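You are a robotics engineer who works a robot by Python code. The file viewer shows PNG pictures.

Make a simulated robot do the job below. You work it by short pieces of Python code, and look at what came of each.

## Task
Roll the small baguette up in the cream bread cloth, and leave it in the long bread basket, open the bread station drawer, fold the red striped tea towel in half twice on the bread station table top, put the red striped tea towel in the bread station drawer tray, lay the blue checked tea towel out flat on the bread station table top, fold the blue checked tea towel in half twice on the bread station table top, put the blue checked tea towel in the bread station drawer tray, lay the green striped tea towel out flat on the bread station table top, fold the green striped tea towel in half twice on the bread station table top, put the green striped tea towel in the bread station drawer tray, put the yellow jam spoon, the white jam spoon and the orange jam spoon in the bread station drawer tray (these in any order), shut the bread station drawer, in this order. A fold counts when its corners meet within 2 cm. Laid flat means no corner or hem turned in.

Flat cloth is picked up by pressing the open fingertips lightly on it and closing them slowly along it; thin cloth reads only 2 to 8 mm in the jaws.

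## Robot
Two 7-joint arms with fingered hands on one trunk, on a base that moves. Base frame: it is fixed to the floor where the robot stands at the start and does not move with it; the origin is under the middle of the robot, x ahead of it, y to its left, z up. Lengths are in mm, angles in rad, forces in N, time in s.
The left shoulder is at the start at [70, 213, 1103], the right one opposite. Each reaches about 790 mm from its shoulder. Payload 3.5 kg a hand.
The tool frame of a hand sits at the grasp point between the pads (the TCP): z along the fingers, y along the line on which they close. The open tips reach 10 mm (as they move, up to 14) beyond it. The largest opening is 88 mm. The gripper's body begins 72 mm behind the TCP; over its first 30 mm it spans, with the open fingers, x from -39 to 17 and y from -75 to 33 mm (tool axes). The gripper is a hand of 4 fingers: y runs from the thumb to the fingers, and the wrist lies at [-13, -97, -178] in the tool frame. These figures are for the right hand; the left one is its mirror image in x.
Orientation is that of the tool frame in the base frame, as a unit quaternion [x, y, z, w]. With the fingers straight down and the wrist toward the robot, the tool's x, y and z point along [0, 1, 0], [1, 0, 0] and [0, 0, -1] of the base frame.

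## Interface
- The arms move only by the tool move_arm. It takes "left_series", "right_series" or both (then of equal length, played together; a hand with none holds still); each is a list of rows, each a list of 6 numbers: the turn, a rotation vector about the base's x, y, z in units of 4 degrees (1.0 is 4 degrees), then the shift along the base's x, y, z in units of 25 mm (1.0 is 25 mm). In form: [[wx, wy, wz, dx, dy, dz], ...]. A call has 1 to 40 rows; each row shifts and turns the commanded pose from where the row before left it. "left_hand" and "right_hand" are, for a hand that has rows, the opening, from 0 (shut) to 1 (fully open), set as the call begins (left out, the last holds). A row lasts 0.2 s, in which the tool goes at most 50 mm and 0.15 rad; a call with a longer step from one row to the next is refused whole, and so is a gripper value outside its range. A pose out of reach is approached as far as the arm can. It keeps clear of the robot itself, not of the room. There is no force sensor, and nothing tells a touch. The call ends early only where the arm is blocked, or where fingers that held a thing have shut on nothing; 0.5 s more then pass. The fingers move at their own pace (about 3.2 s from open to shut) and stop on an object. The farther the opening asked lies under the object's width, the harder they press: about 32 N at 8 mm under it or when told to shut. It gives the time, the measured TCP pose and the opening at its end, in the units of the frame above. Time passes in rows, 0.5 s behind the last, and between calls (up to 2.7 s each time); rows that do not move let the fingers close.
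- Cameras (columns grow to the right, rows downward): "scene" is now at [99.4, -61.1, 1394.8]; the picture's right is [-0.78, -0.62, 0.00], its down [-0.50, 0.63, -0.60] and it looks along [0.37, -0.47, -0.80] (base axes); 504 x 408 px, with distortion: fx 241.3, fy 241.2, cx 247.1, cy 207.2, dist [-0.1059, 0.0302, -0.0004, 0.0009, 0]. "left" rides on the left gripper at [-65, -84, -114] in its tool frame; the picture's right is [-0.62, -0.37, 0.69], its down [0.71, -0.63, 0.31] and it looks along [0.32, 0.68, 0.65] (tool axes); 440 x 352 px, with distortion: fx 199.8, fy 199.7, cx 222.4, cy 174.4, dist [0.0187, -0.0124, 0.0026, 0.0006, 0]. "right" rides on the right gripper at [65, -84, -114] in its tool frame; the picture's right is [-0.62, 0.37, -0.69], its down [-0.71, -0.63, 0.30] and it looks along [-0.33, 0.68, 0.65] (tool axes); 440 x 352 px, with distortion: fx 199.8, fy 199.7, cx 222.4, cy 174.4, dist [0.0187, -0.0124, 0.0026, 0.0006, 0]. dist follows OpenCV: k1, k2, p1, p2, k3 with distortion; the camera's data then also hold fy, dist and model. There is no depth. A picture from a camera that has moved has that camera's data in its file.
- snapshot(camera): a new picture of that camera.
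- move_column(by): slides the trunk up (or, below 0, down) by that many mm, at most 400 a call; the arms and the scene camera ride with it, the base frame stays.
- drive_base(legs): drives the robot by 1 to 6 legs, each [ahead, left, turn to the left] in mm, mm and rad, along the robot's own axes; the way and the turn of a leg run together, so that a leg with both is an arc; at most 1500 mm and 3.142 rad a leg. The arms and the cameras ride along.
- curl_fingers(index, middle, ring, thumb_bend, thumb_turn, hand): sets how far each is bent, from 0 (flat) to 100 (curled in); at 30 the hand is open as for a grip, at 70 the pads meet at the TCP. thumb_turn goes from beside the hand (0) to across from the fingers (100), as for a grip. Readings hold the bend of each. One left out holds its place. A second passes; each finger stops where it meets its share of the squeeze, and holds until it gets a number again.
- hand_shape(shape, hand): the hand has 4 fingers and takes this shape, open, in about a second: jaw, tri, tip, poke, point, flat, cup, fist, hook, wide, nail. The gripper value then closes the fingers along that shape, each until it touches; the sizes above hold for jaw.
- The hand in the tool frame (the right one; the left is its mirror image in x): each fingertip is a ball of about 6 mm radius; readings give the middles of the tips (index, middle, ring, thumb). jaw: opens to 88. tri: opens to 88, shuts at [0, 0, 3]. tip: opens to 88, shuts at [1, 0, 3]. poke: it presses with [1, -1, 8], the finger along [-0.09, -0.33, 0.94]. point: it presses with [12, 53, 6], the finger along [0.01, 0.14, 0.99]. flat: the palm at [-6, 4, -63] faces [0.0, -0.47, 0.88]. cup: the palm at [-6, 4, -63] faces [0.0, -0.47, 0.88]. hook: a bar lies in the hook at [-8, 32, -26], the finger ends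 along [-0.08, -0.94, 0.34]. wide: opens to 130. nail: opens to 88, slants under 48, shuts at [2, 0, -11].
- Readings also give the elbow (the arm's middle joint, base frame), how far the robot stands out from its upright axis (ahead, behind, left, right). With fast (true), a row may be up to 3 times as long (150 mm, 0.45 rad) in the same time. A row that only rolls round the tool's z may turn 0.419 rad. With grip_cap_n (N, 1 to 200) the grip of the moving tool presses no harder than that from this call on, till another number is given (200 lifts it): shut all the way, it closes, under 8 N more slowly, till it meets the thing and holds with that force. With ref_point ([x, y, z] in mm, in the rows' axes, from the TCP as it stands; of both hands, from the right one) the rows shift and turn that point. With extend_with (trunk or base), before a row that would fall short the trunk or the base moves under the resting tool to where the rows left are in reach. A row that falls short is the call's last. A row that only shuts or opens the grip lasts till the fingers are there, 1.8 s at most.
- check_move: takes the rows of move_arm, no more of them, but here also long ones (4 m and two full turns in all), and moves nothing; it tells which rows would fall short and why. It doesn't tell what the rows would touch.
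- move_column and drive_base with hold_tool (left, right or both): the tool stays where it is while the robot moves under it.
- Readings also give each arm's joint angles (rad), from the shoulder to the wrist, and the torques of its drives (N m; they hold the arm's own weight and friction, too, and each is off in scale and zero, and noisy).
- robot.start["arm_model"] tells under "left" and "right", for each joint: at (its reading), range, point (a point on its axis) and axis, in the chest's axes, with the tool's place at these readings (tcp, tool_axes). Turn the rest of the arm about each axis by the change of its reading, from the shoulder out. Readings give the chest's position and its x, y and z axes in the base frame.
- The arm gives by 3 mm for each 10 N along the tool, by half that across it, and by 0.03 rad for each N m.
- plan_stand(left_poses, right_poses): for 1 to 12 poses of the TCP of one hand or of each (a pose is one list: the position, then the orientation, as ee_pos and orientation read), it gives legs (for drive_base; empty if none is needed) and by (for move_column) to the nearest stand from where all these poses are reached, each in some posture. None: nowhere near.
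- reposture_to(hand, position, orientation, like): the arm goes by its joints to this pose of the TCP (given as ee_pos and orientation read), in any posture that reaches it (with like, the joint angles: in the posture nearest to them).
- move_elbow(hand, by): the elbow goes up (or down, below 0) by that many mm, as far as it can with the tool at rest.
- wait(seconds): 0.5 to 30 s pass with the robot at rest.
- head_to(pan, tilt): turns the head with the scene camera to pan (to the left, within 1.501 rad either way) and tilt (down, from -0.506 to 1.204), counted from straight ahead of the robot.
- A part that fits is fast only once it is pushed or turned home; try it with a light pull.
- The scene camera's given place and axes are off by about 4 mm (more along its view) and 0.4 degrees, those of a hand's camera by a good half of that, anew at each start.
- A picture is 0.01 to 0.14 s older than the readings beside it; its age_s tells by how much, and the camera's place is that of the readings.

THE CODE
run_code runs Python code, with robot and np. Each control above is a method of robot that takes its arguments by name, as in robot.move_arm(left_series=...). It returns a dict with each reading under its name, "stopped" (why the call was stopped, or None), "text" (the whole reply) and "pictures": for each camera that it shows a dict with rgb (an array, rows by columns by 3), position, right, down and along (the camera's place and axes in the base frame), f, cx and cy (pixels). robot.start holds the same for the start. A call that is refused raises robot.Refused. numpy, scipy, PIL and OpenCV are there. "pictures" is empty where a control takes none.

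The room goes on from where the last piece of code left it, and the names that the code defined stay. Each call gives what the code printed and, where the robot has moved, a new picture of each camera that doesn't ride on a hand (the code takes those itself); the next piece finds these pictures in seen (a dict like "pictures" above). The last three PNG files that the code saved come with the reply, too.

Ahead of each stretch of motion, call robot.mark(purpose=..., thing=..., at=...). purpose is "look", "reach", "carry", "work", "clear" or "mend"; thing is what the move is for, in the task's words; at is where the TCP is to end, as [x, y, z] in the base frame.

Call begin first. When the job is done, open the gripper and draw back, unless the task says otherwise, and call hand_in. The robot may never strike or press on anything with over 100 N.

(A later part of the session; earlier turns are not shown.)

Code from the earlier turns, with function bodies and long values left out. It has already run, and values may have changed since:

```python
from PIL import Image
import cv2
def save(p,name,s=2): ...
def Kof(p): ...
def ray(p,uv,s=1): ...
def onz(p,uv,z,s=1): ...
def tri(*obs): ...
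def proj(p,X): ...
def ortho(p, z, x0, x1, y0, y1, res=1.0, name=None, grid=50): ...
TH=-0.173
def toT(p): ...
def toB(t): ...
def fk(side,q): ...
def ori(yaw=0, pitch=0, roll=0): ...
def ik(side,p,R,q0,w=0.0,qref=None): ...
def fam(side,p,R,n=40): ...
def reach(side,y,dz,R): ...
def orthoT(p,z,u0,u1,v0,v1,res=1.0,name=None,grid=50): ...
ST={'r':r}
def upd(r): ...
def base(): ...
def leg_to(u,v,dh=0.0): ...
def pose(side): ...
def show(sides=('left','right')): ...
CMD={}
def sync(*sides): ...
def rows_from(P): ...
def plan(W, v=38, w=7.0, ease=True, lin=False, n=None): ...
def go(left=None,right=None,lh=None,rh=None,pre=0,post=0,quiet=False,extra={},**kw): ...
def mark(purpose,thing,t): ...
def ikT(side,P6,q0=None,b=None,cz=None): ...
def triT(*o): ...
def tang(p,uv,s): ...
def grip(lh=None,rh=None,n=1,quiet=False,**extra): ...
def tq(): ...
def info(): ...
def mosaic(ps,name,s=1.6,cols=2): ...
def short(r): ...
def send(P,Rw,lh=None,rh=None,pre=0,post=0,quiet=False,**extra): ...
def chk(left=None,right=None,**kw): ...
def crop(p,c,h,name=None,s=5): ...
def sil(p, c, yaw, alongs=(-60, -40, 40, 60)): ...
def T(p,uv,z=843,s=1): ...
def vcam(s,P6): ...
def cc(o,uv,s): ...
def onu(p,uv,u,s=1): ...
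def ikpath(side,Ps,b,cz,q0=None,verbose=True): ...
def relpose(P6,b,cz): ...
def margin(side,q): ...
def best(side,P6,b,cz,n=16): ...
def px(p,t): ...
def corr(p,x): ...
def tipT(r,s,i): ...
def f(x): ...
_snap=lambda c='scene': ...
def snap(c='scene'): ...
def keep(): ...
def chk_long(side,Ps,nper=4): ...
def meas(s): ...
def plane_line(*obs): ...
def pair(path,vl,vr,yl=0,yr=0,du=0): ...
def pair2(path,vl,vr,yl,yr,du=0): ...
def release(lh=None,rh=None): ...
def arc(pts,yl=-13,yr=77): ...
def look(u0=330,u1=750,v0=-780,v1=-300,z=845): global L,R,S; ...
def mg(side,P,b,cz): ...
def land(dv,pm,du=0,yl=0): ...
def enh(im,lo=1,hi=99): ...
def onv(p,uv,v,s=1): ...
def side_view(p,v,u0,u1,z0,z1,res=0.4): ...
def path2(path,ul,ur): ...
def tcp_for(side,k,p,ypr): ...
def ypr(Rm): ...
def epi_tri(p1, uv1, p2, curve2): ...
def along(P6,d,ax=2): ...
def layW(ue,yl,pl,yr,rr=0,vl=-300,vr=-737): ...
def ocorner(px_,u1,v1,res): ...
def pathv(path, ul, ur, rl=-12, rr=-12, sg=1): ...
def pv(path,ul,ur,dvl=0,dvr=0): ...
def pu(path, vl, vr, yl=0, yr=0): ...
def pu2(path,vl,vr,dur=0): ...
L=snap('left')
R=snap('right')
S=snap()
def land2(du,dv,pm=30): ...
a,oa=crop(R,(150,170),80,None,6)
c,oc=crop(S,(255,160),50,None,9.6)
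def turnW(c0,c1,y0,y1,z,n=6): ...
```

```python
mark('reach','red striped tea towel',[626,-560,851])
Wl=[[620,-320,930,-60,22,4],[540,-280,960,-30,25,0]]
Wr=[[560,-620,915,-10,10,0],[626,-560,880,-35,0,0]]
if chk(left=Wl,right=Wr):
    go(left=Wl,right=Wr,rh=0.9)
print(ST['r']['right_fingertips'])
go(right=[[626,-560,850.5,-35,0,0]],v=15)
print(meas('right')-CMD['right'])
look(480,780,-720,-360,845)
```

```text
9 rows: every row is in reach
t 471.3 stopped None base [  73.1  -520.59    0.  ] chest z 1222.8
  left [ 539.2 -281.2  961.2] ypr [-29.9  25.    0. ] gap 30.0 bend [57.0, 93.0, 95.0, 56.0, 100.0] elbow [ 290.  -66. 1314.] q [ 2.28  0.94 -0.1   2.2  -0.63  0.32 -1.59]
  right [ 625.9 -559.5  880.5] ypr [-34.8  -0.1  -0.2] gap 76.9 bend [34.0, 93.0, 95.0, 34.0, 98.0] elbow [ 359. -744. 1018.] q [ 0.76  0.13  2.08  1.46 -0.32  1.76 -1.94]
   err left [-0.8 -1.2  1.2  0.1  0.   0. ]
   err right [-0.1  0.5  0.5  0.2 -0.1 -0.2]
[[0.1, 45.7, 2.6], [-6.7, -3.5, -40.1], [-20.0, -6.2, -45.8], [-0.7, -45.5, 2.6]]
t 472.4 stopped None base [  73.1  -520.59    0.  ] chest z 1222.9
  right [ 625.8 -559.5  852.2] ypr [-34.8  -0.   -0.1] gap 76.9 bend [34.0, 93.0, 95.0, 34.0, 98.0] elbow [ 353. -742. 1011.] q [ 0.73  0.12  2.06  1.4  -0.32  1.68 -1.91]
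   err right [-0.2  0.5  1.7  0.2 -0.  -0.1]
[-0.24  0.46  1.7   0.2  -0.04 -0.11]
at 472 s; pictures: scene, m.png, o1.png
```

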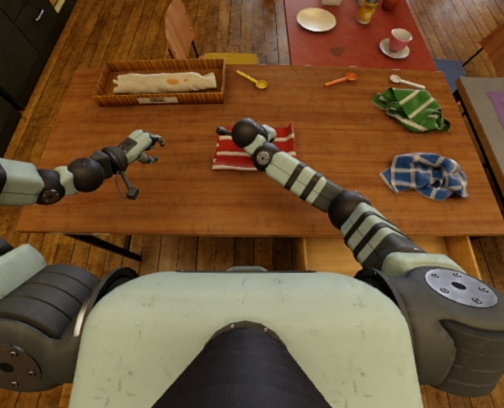

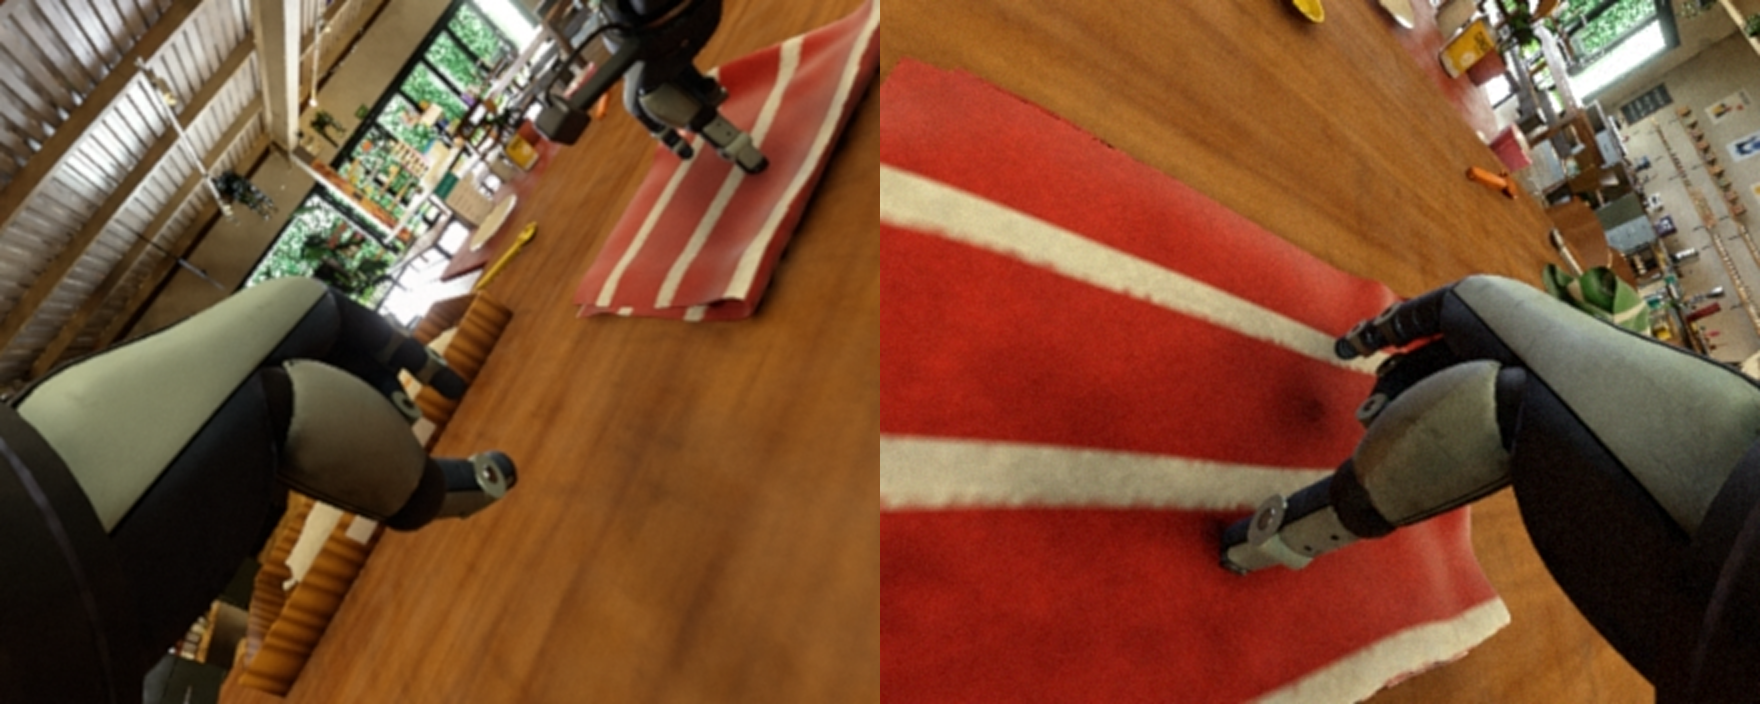

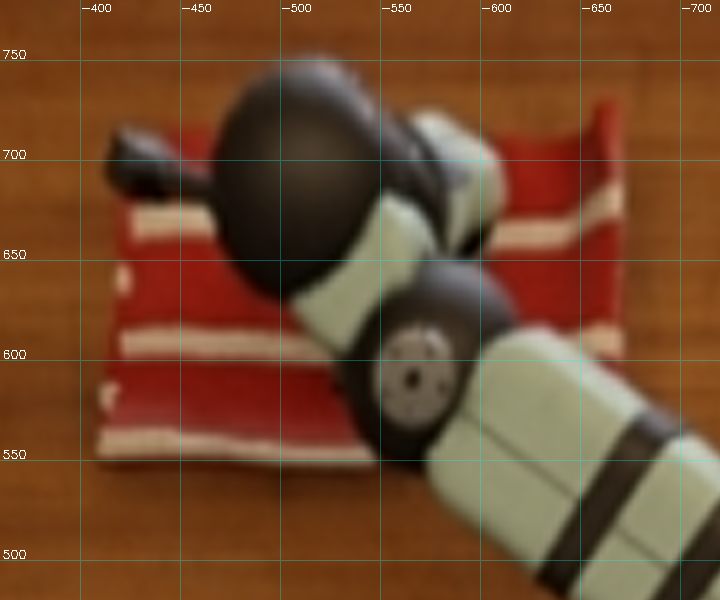

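```python
mark('work','red striped tea towel',[416,-600,849])
W=turnW((626,-560),(416,-600),-35,145,849)
if chk(right=W[:4],w=25):
    go(right=W[:4],w=25)
look(330,780,-800,-360,845)
```

```text
16 rows: every row is in reach
t 477.6 stopped None base [  73.1  -520.59    0.  ] chest z 1223.0
  right [ 521.  -579.   851.6] ypr [54.9  0.1 -0.3] gap 74.1 bend [38.0, 93.0, 95.0, 34.0, 98.0] elbow [ 341. -902. 1078.] q [ 0.88  0.7   1.96  1.87  0.9   0.48 -1.81]
   err right [ 0.   1.   2.6 -0.1  0.1 -0.3]
at 478 s; pictures: scene, m.png, o1.png
```

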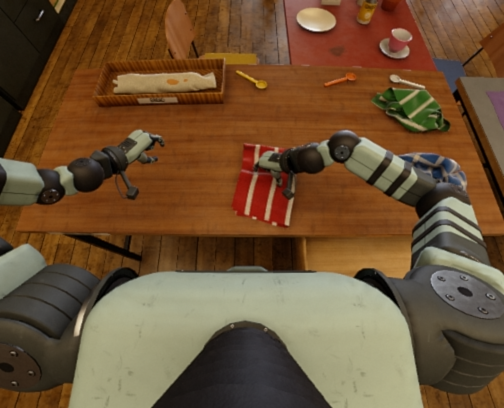

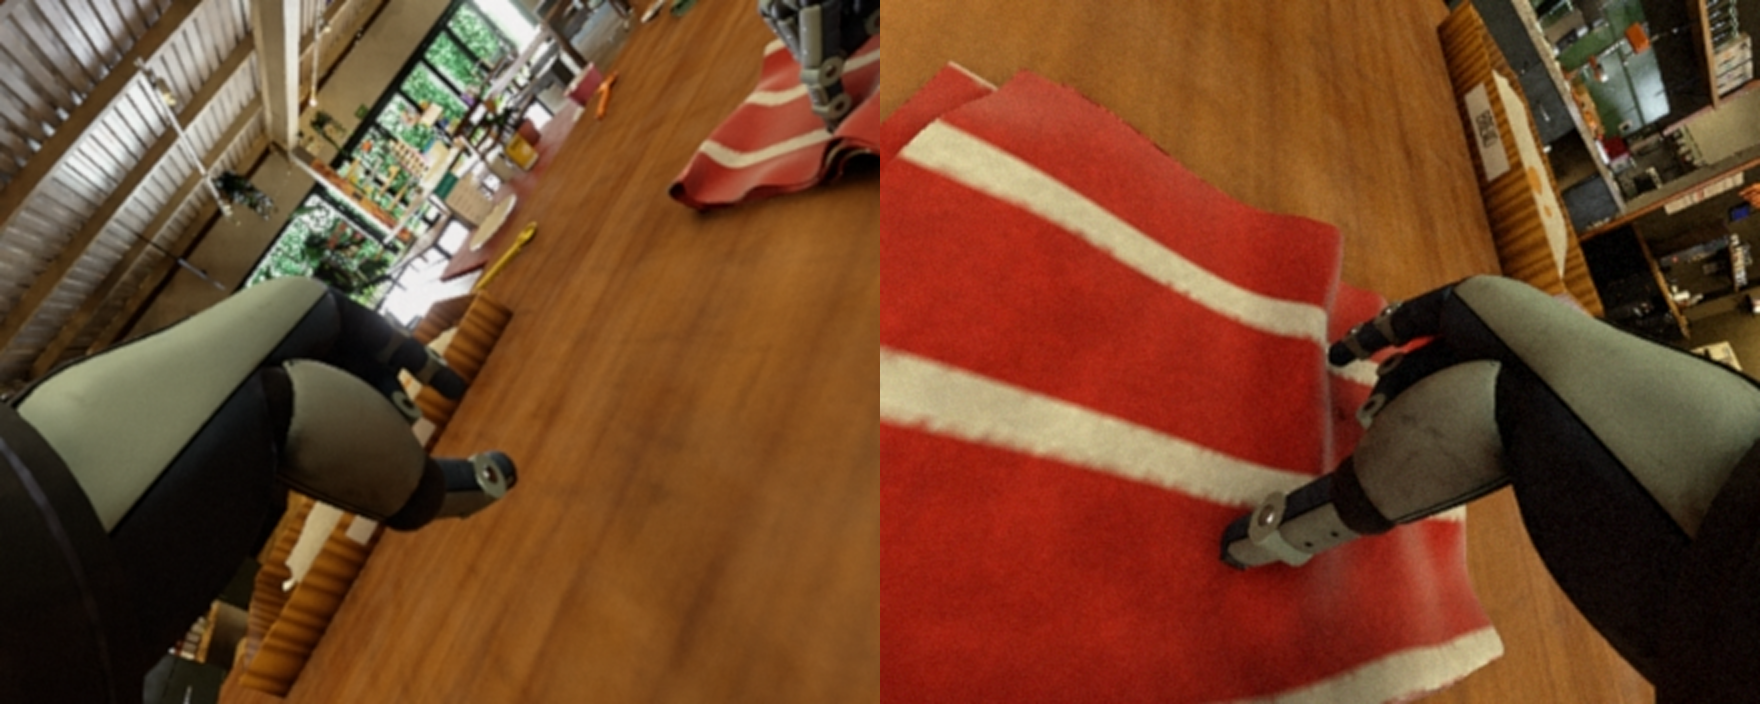

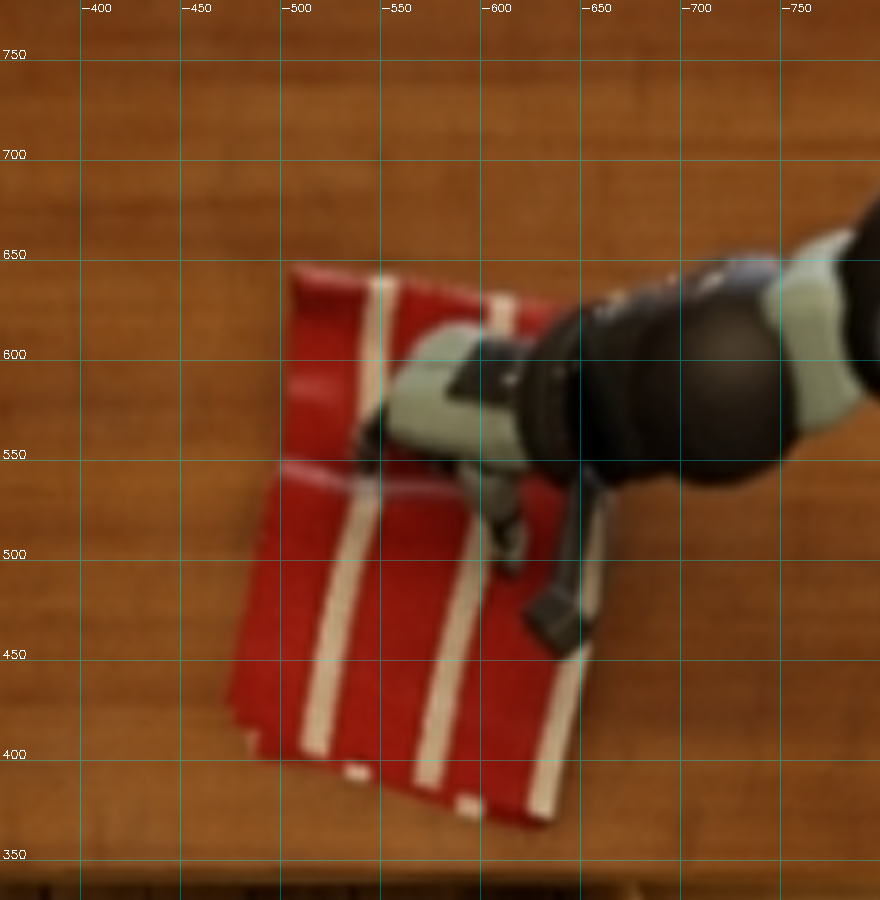

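```python
W=[[521,-560,849,62,0,0],[514,-510,849,85,0,0],[478,-459,849,115,0,0],[422,-435,849,145,0,0]]
print(chk(right=W,w=25))
print(ST['r']['right_fingertips'])
```

```text
13 rows: every row is in reach
True
[[0.7, 40.4, 3.5], [-6.7, -3.5, -40.1], [-20.0, -6.2, -45.8], [0.9, -46.1, 3.5]]
at 478 s; pictures: scene
```

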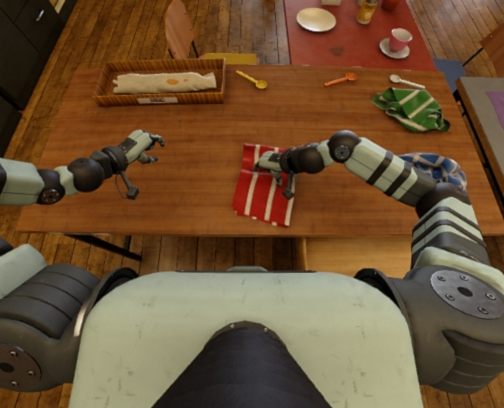

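```python
mark('work','red striped tea towel',[422,-435,849])
for p in W: p[2]=849.7
go(right=W,w=25,rh=0.95)
look(300,620,-650,-250,845)
```

```text
t 480.5 stopped None base [  73.1  -520.59    0.  ] chest z 1222.8
  right [ 423.1 -434.1  852.3] ypr [144.6   0.3  -0.2] gap 74.5 bend [40.0, 93.0, 95.0, 36.0, 98.0] elbow [ 433. -703. 1157.] q [ 1.36  0.    1.38  1.29  1.09 -0.46 -2.76]
   err right [ 1.1  0.9  2.6 -0.4  0.3 -0.2]
at 482 s; pictures: scene, m.png, o1.png
```

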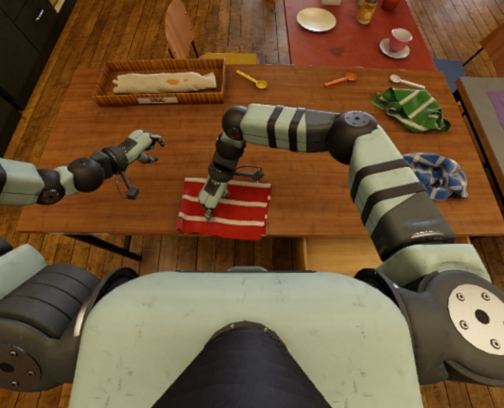

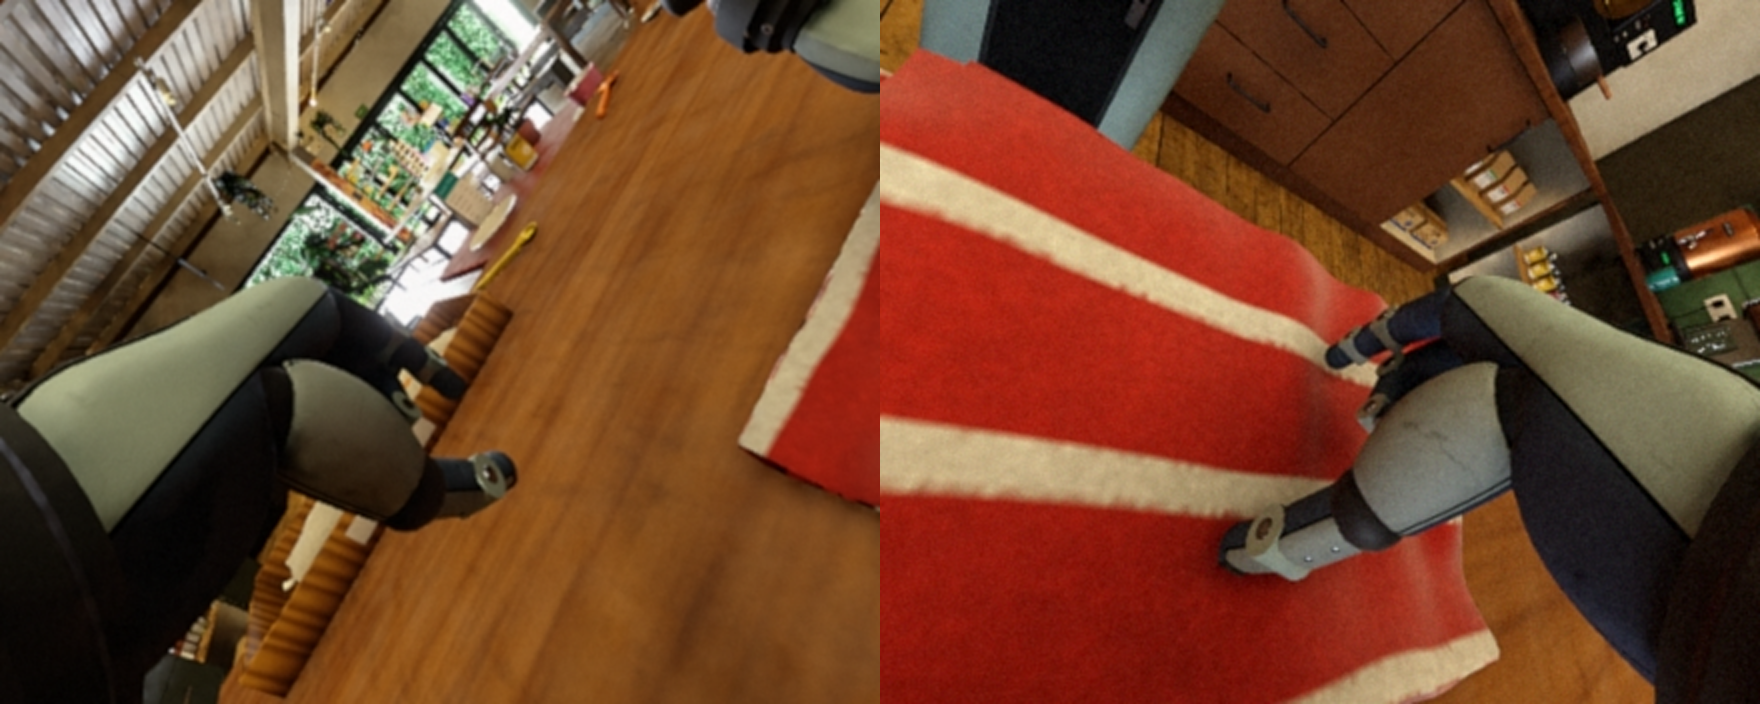

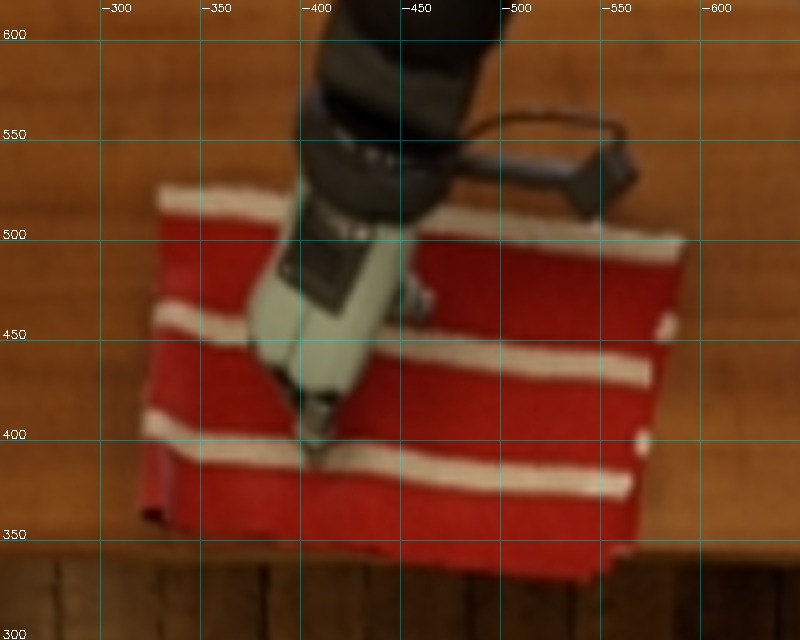

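```python
mark('work','red striped tea towel',[398,-435,850])
W=[[398,-435,849.7,148.5,0,0]]
if chk(right=W,v=15):
    go(right=W,v=12)
    mark('clear','red striped tea towel',[470,-620,960])
    W=[[398,-435,875,148,0,0],[430,-500,930,100,0,0],[480,-600,960,40,5,0],[540,-640,970,10,15,0]]
    if chk(right=W):
        go(right=W)
look(280,600,-650,-250,845)
```

```text
3 rows: every row is in reach
t 484.1 stopped None base [  73.1  -520.59    0.  ] chest z 1222.8
  right [ 398.5 -434.   851.9] ypr [148.2   0.3  -0.2] gap 75.6 bend [39.0, 93.0, 95.0, 35.0, 97.0] elbow [ 433. -705. 1155.] q [ 1.36  0.01  1.38  1.38  1.09 -0.43 -2.74]
   err right [ 0.5  1.   2.2 -0.3  0.3 -0.2]
23 rows: every row is in reach
t 489.9 stopped None base [  73.1  -520.59    0.  ] chest z 1222.6
  right [ 540.6 -640.4  971.1] ypr [ 9.9 15.  -0.2] gap 79.6 bend [33.0, 93.0, 95.0, 33.0, 98.0] elbow [ 371. -921. 1183.] q [ 1.39  0.79  1.63  2.31  1.28  1.02 -0.42]
   err right [ 0.6 -0.4  1.1 -0.1 -0.  -0.2]
at 490 s; pictures: scene, m.png, o1.png
```

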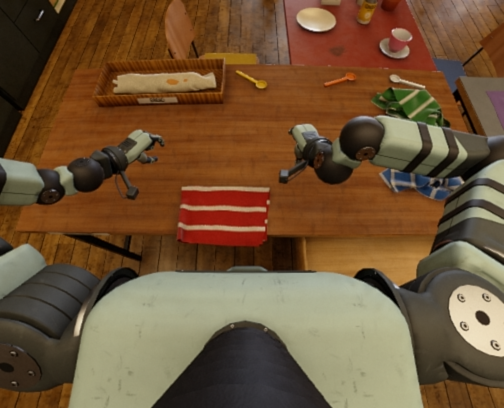

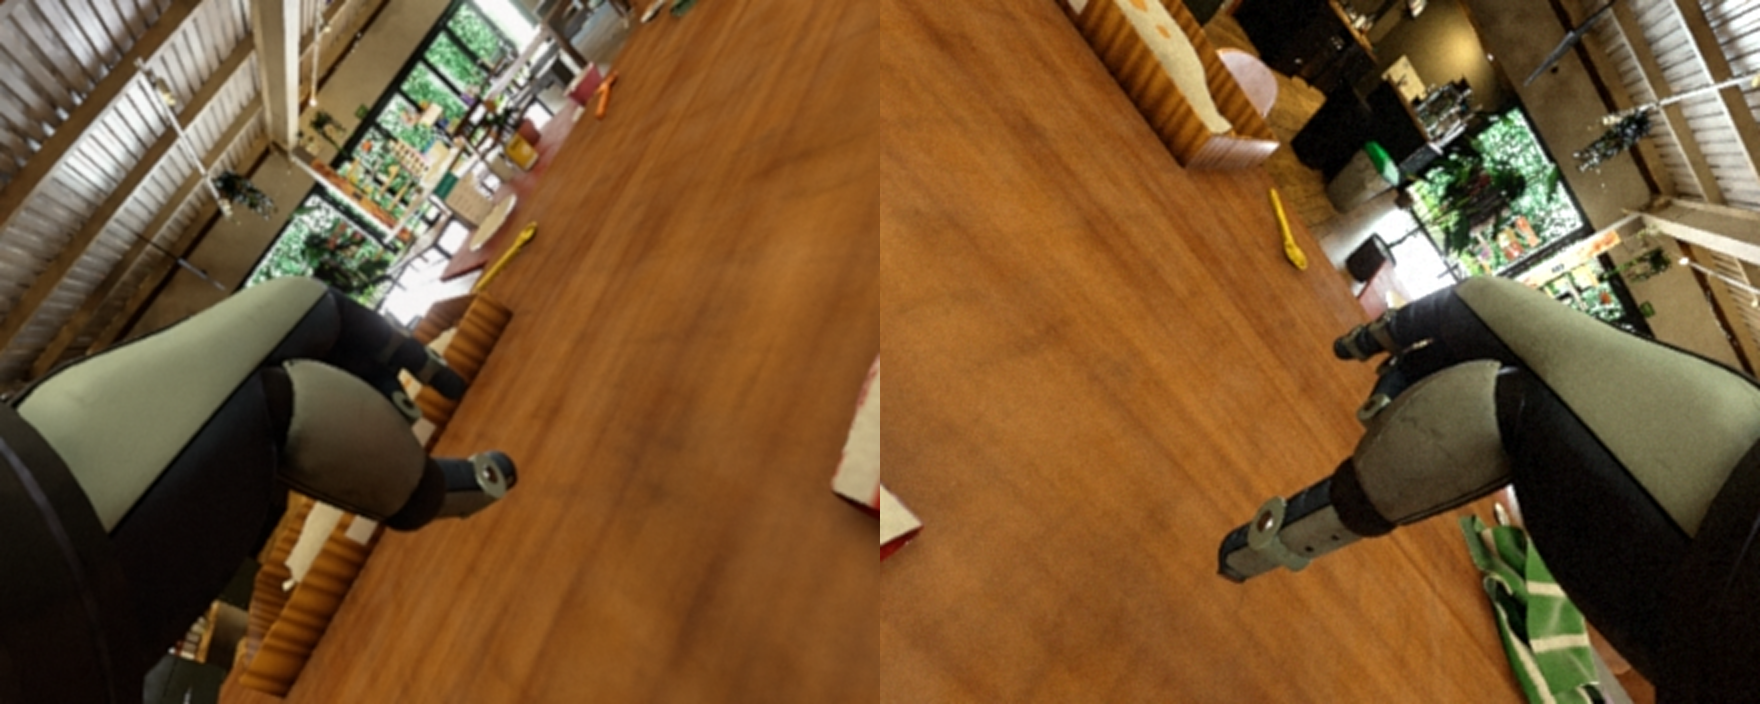

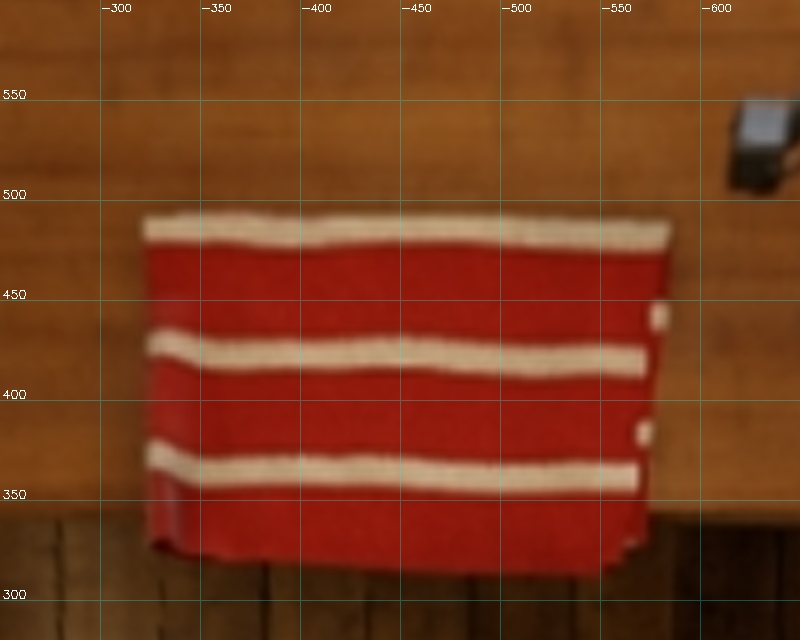

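```python
mark('reach','red striped tea towel',[285,-540,865])
upd(robot.drive_base(legs=[leg_to(-170,-445)])); sync(); show()
Wl=[[300,-290,915,-10,40,0],[285,-338,872,0,50,0]]
Wr=[[295,-550,915,0,38,0],[275,-535,865,0,50,0]]
print(chk(left=Wl,right=Wr))
print(mg('left',Wl[-1],base(),1223) if True else '', mg('right',Wr[-1],base(),1223))
```

```text
t 492.2 stopped None base [-169.04 -448.39    0.01] chest z 1222.7
  left [ 292.9 -206.   961.2] ypr [-29.9  25.    0. ] gap 30.0 bend [57.0, 93.0, 95.0, 56.0, 100.0] elbow [  44.    9. 1313.] q [ 2.28  0.94 -0.1   2.19 -0.63  0.31 -1.59]
  right [ 293.4 -565.4  971.6] ypr [10.  15.1 -0.2] gap 79.6 bend [33.0, 93.0, 95.0, 33.0, 98.0] elbow [ 127. -846. 1183.] q [ 1.39  0.79  1.63  2.31  1.29  1.02 -0.41]
7 rows: every row is in reach
True
0.07 0.05
at 492 s; pictures: scene
```

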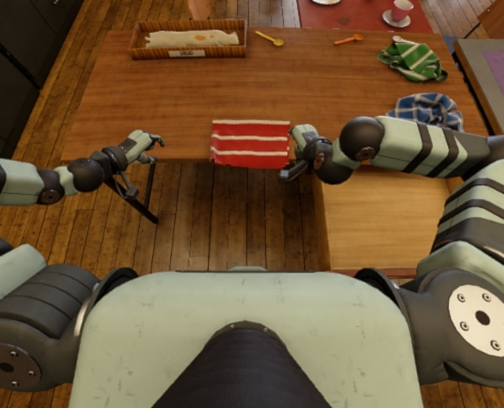

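```python
go(left=Wl,right=Wr,lh=0.3,rh=0.3)
look(260,560,-650,-250,845)
```

```text
t 495.2 stopped None base [-169.14 -448.41    0.01] chest z 1222.7
  left [ 285.6 -338.2  871.9] ypr [-0.1 49.7  0.2] gap 24.6 bend [57.0, 93.0, 95.0, 58.0, 100.0] elbow [ -12. -112.  968.] q [ 0.34  0.52  1.57  1.84 -1.47  0.39 -2.88]
  right [ 275.9 -535.1  864.3] ypr [ 0.1 49.8  0. ] gap 26.9 bend [58.0, 93.0, 95.0, 58.0, 100.0] elbow [ 190. -642. 1161.] q [ 1.45 -0.02  0.34  1.95  0.    2.02 -0.34]
   err left [ 0.6 -0.2 -0.1 -0.1 -0.3  0.2]
   err right [ 0.9 -0.1 -0.7  0.1 -0.2  0. ]
at 495 s; pictures: scene, m.png, o1.png
```

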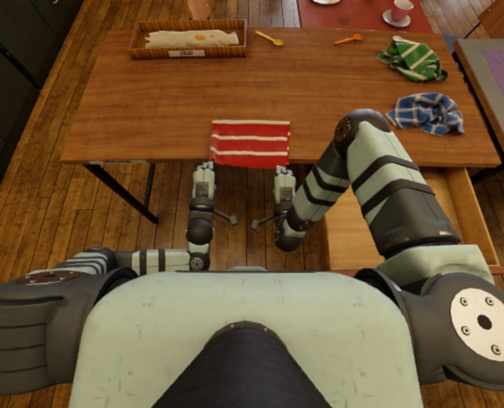

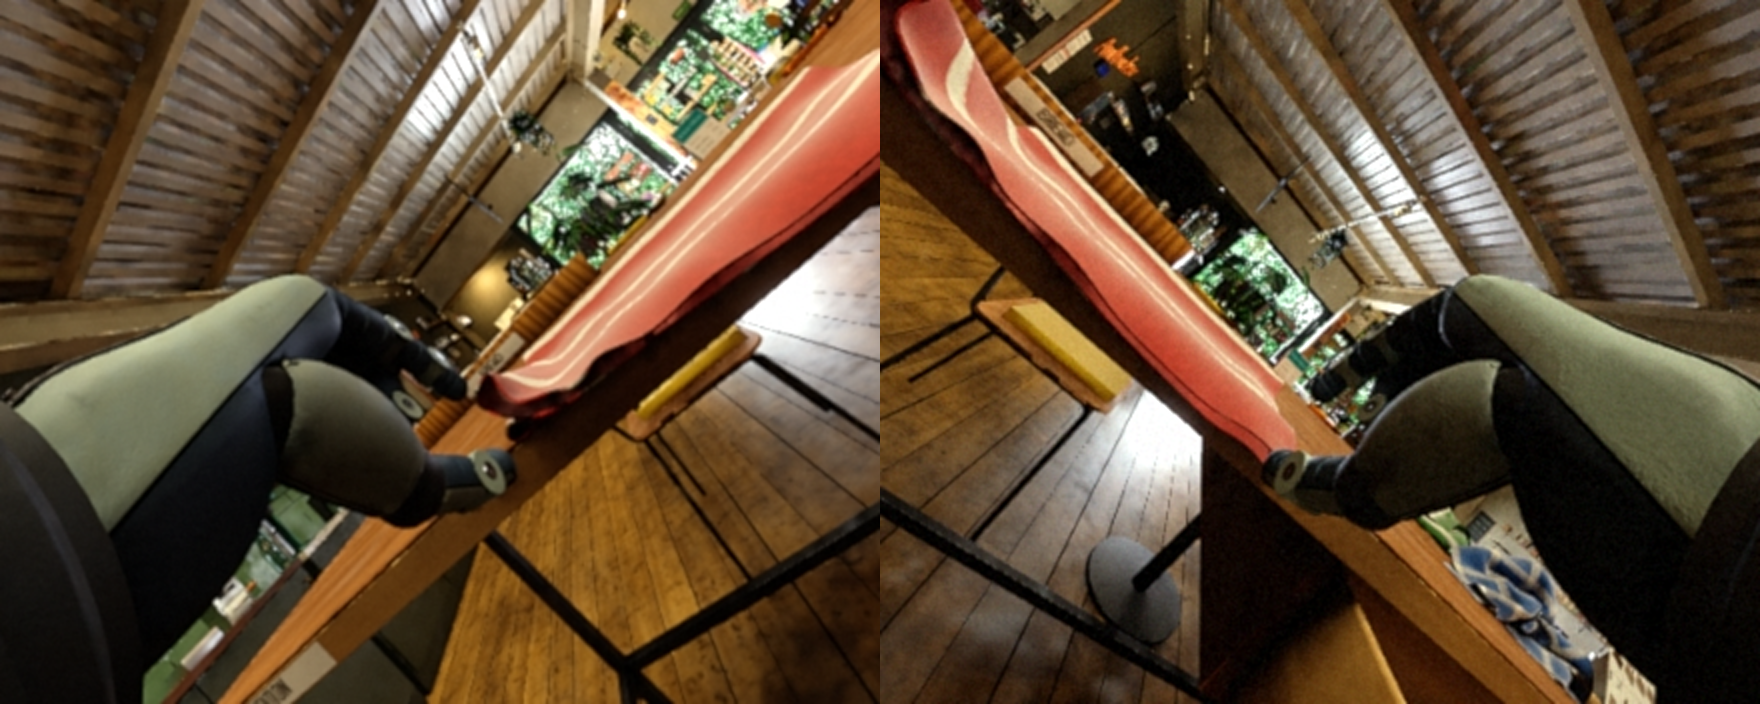

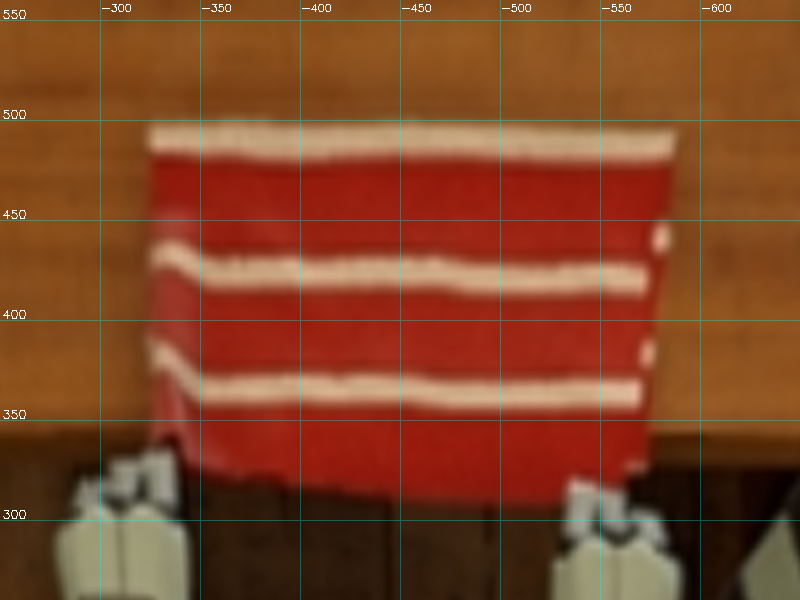

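```python
def plane_view(p,P,shape,gamma=1.0):
    c,s=np.cos(TH),np.sin(TH); Pb=P@np.array([[c,s,0],[-s,c,0],[0,0,1]])
    Q=Pb-np.array(p['position']); a=Q@p['along']; x=Q@p['right']/a; y=Q@p['down']/a
    k1,k2,p1,p2,k3=p['dist']; r2=x*x+y*y; rad=1+k1*r2+k2*r2*r2
    mu=(x*rad+2*p1*x*y+p2*(r2+2*x*x))*p['f']+p['cx']; mv=(y*rad+p1*(r2+2*y*y)+2*p2*x*y)*p['fy']+p['cy']; mu[(a<=0)|(r2>3.5)]=-10
    im=cv2.remap(p['rgb'],mu.reshape(shape).astype(np.float32),mv.reshape(shape).astype(np.float32),cv2.INTER_CUBIC)
    return np.ascontiguousarray((255*(im/255.)**gamma).astype(np.uint8))
def front_view(p,u,v0,v1,z0,z1,res=0.25,gamma=0.6,g=20):
    vs=np.arange(v1,v0,-res); zs=np.arange(z1,z0,-res); VV,ZZ=np.meshgrid(vs,zs)
    im=plane_view(p,np.stack([np.full(VV.size,u),VV.ravel(),ZZ.ravel()],1),VV.shape,gamma)
    for v in np.arange(np.ceil(v0/g)*g,v1,g): c_=int((v1-v)/res); cv2.line(im,(c_,0),(c_,10),(0,255,255),1); cv2.line(im,(c_,im.shape[0]-12),(c_,im.shape[0]),(0,255,255),1); cv2.putText(im,str(int(v)),(c_+1,22),0,0.4,(255,255,255),1)
    for z in np.arange(np.ceil(z0/10)*10,z1,10): r_=int((z1-z)/res); cv2.line(im,(0,r_),(12,r_),(0,255,255),1); cv2.line(im,(im.shape[1]-12,r_),(im.shape[1],r_),(0,255,255),1); cv2.putText(im,str(int(z)),(14,r_+4),0,0.4,(255,255,255),1)
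    return im
from PIL import Image
def save(im,name): Image.fromarray(im).save(name)
print(toT(L['position']),toT(R['position']))
save(np.vstack([front_view(L,322,-600,-300,810,890),front_view(R,316,-600,-300,810,890)]),'f.png')
```

```text
[ 144.24 -403.09  881.9 ] [ 135.08 -470.37  873.4 ]
at 495 s; pictures: f.png
```

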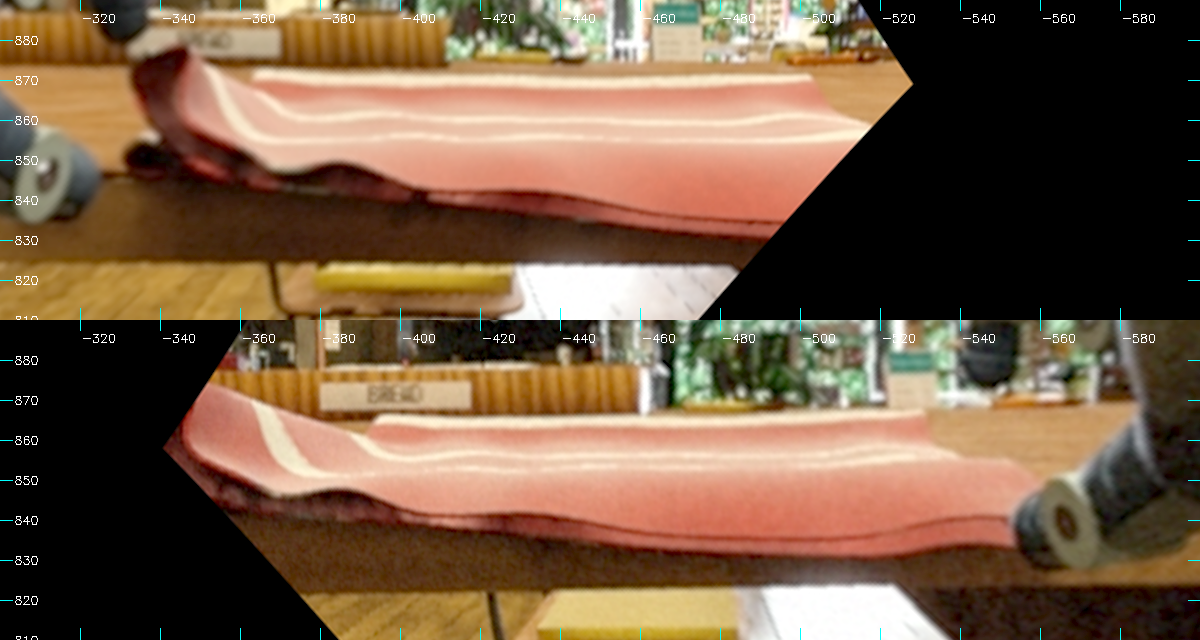

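```python
mark('reach','red striped tea towel',[334,-537,869])
Wr=[[292,-537,845,0,50,0],[310,-537,843,0,50,0],[333.5,-537,843.5,0,50,0]]
if chk(right=Wr+[[333.5,-537,869,0,50,0]]):
    go(right=Wr[:1],rh=0.5,v=12)
    print(ST['r']['right_fingertips'])
    go(right=Wr[1:],v=15)
look(260,460,-650,-450,838)
save(np.vstack([front_view(R,318,-600,-400,810,890)]),'f.png')
```

```text
4 rows: every row is in reach
t 497.1 stopped None base [-169.14 -448.41    0.01] chest z 1222.7
  right [ 292.9 -537.6  844.4] ypr [ 0.1 49.8  0. ] gap 42.6 bend [50.0, 93.0, 95.0, 52.0, 100.0] elbow [ 188. -639. 1151.] q [ 1.42 -0.03  0.32  1.84  0.    1.95 -0.32]
   err right [ 0.9 -0.6 -0.6  0.1 -0.2  0. ]
[[-0.1, 27.9, 2.8], [-8.0, -3.2, -40.0], [-20.0, -6.2, -45.8], [-0.3, -28.5, 2.4]]
t 498.3 stopped None base [-169.14 -448.41    0.01] chest z 1222.7
  right [ 335.  -537.8  843. ] ypr [-0.1 49.8 -0.1] gap 42.6 bend [50.0, 93.0, 95.0, 52.0, 100.0] elbow [ 189. -643. 1160.] q [ 1.45 -0.01  0.32  1.74  0.    1.81 -0.32]
   err right [ 1.5 -0.8 -0.5 -0.1 -0.2 -0.1]
at 498 s; pictures: scene, m.png, o1.png, f.png
```

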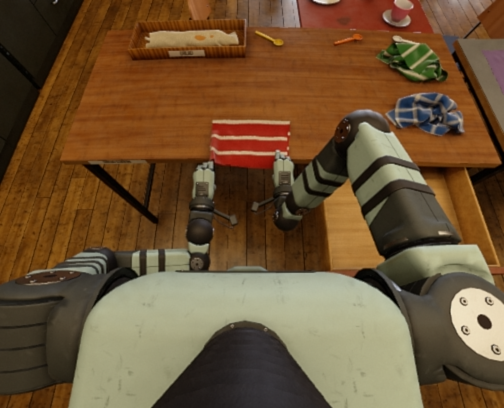

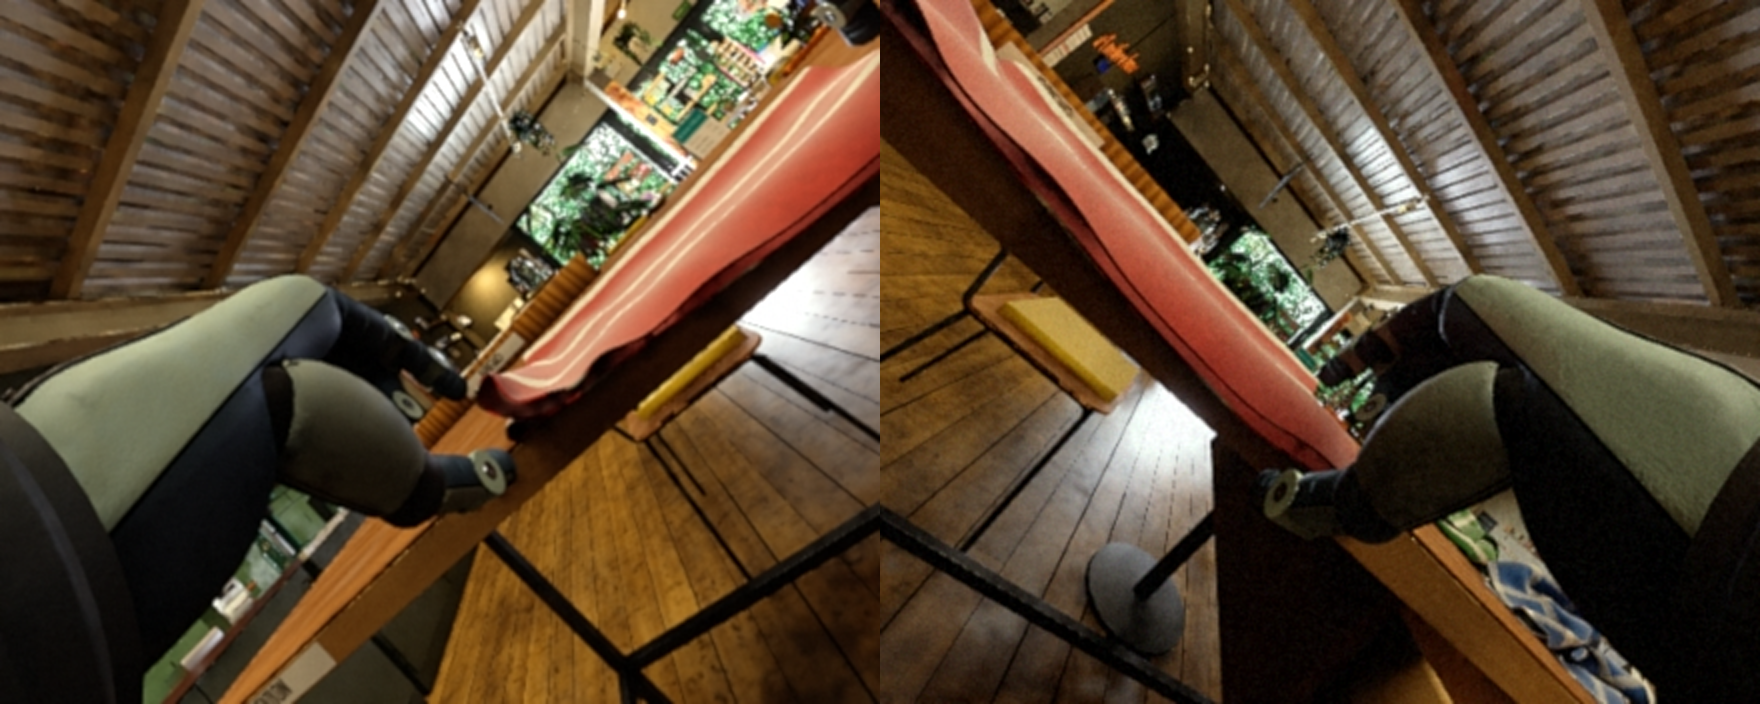

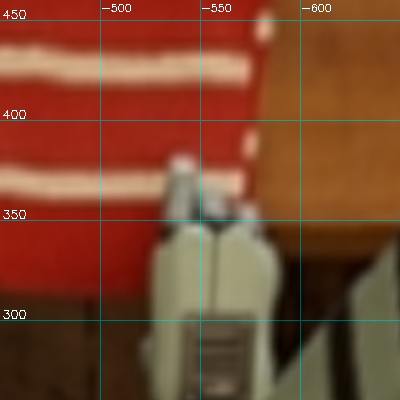

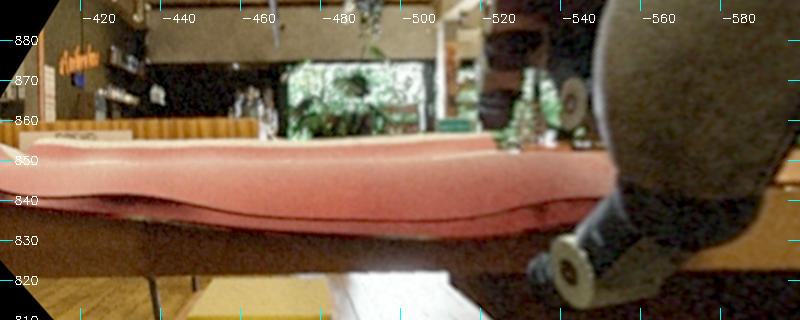

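```python
go(right=[[331.5,-537,852,0,50,0],[331.5,-537,871,0,50,0]],v=12)
look(260,460,-650,-450,838)
save(np.vstack([front_view(R,318,-600,-400,810,890)]),'f.png')
```

```text
t 499.4 stopped None base [-169.14 -448.41    0.01] chest z 1222.7
  right [ 331.8 -537.1  870.9] ypr [-0.1 49.7 -0. ] gap 42.8 bend [50.0, 93.0, 95.0, 52.0, 100.0] elbow [ 194. -650. 1183.] q [ 1.53  0.01  0.35  1.85  0.    1.83 -0.35]
   err right [ 0.3 -0.1 -0.1 -0.1 -0.3 -0. ]
at 499 s; pictures: scene, m.png, o1.png, f.png
```

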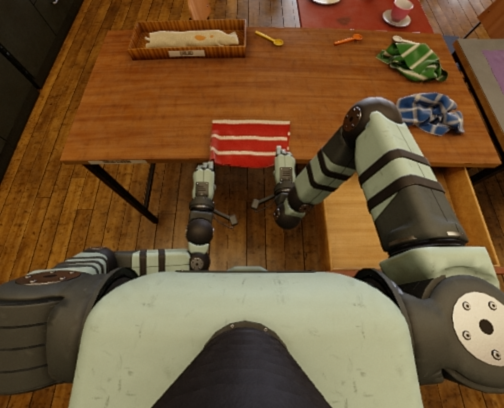

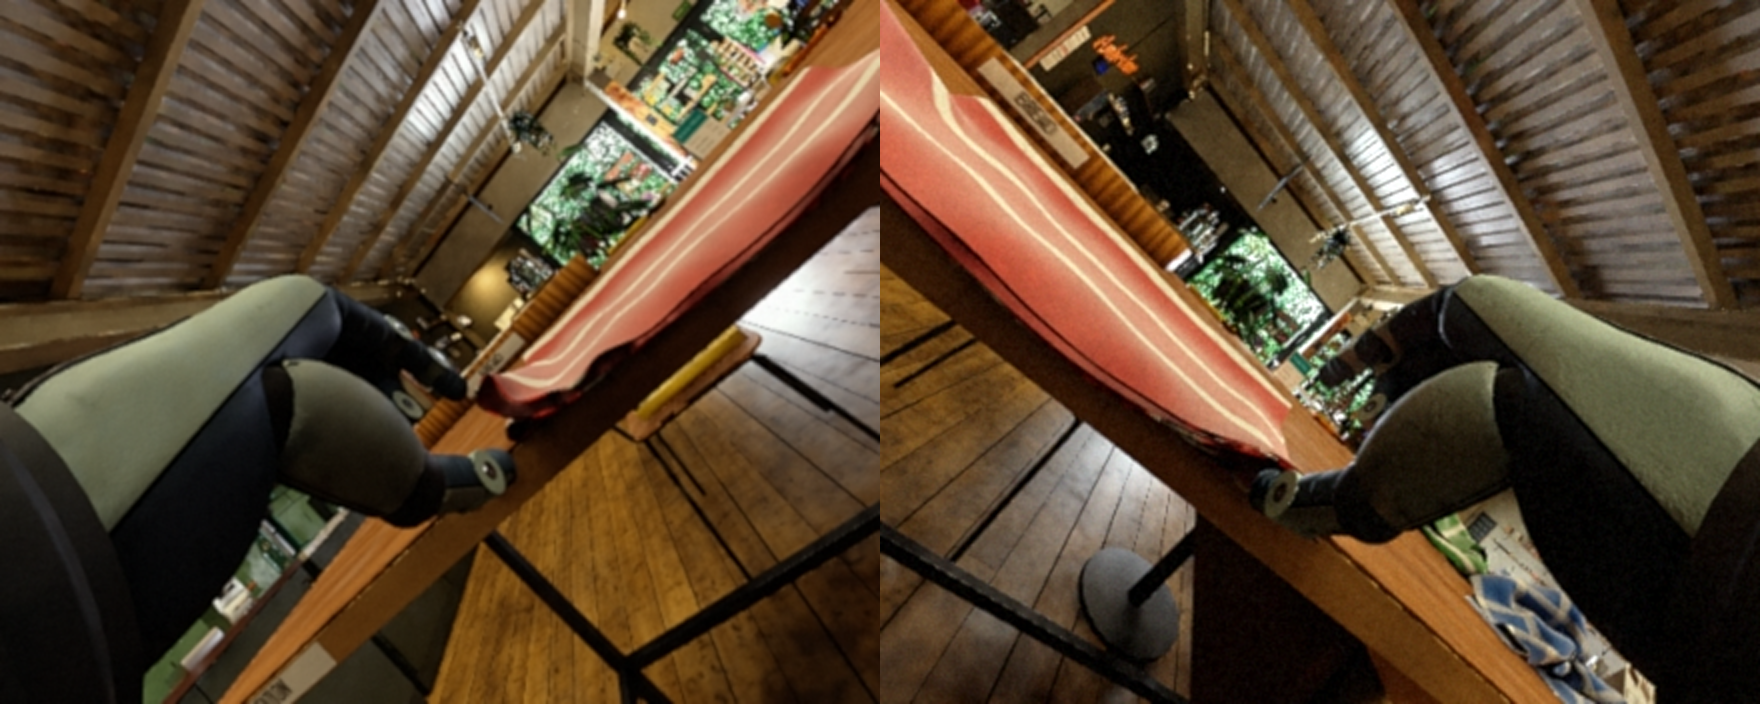

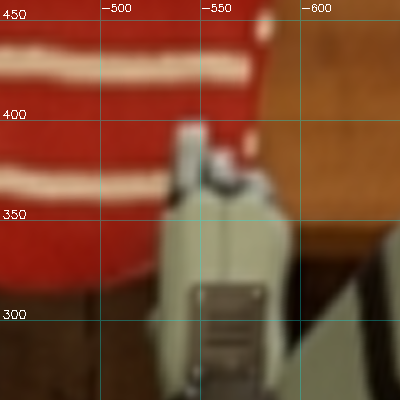

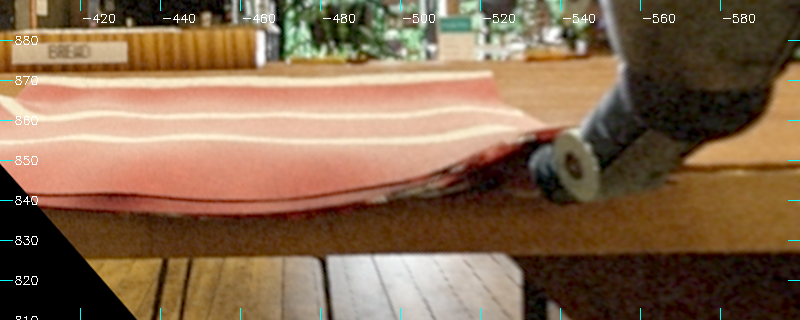

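```python
Rs=[snap('right') for _ in range(6)]
def avg(ps):
    q=dict(ps[0]); q['rgb']=np.mean([p['rgb'].astype(float) for p in ps],0).round().astype(np.uint8); return q
Ra=avg(Rs)
save(front_view(Ra,320,-580,-460,825,875,res=0.1,gamma=0.45,g=10),'f.png')
```

```text
at 499 s; pictures: f.png
```

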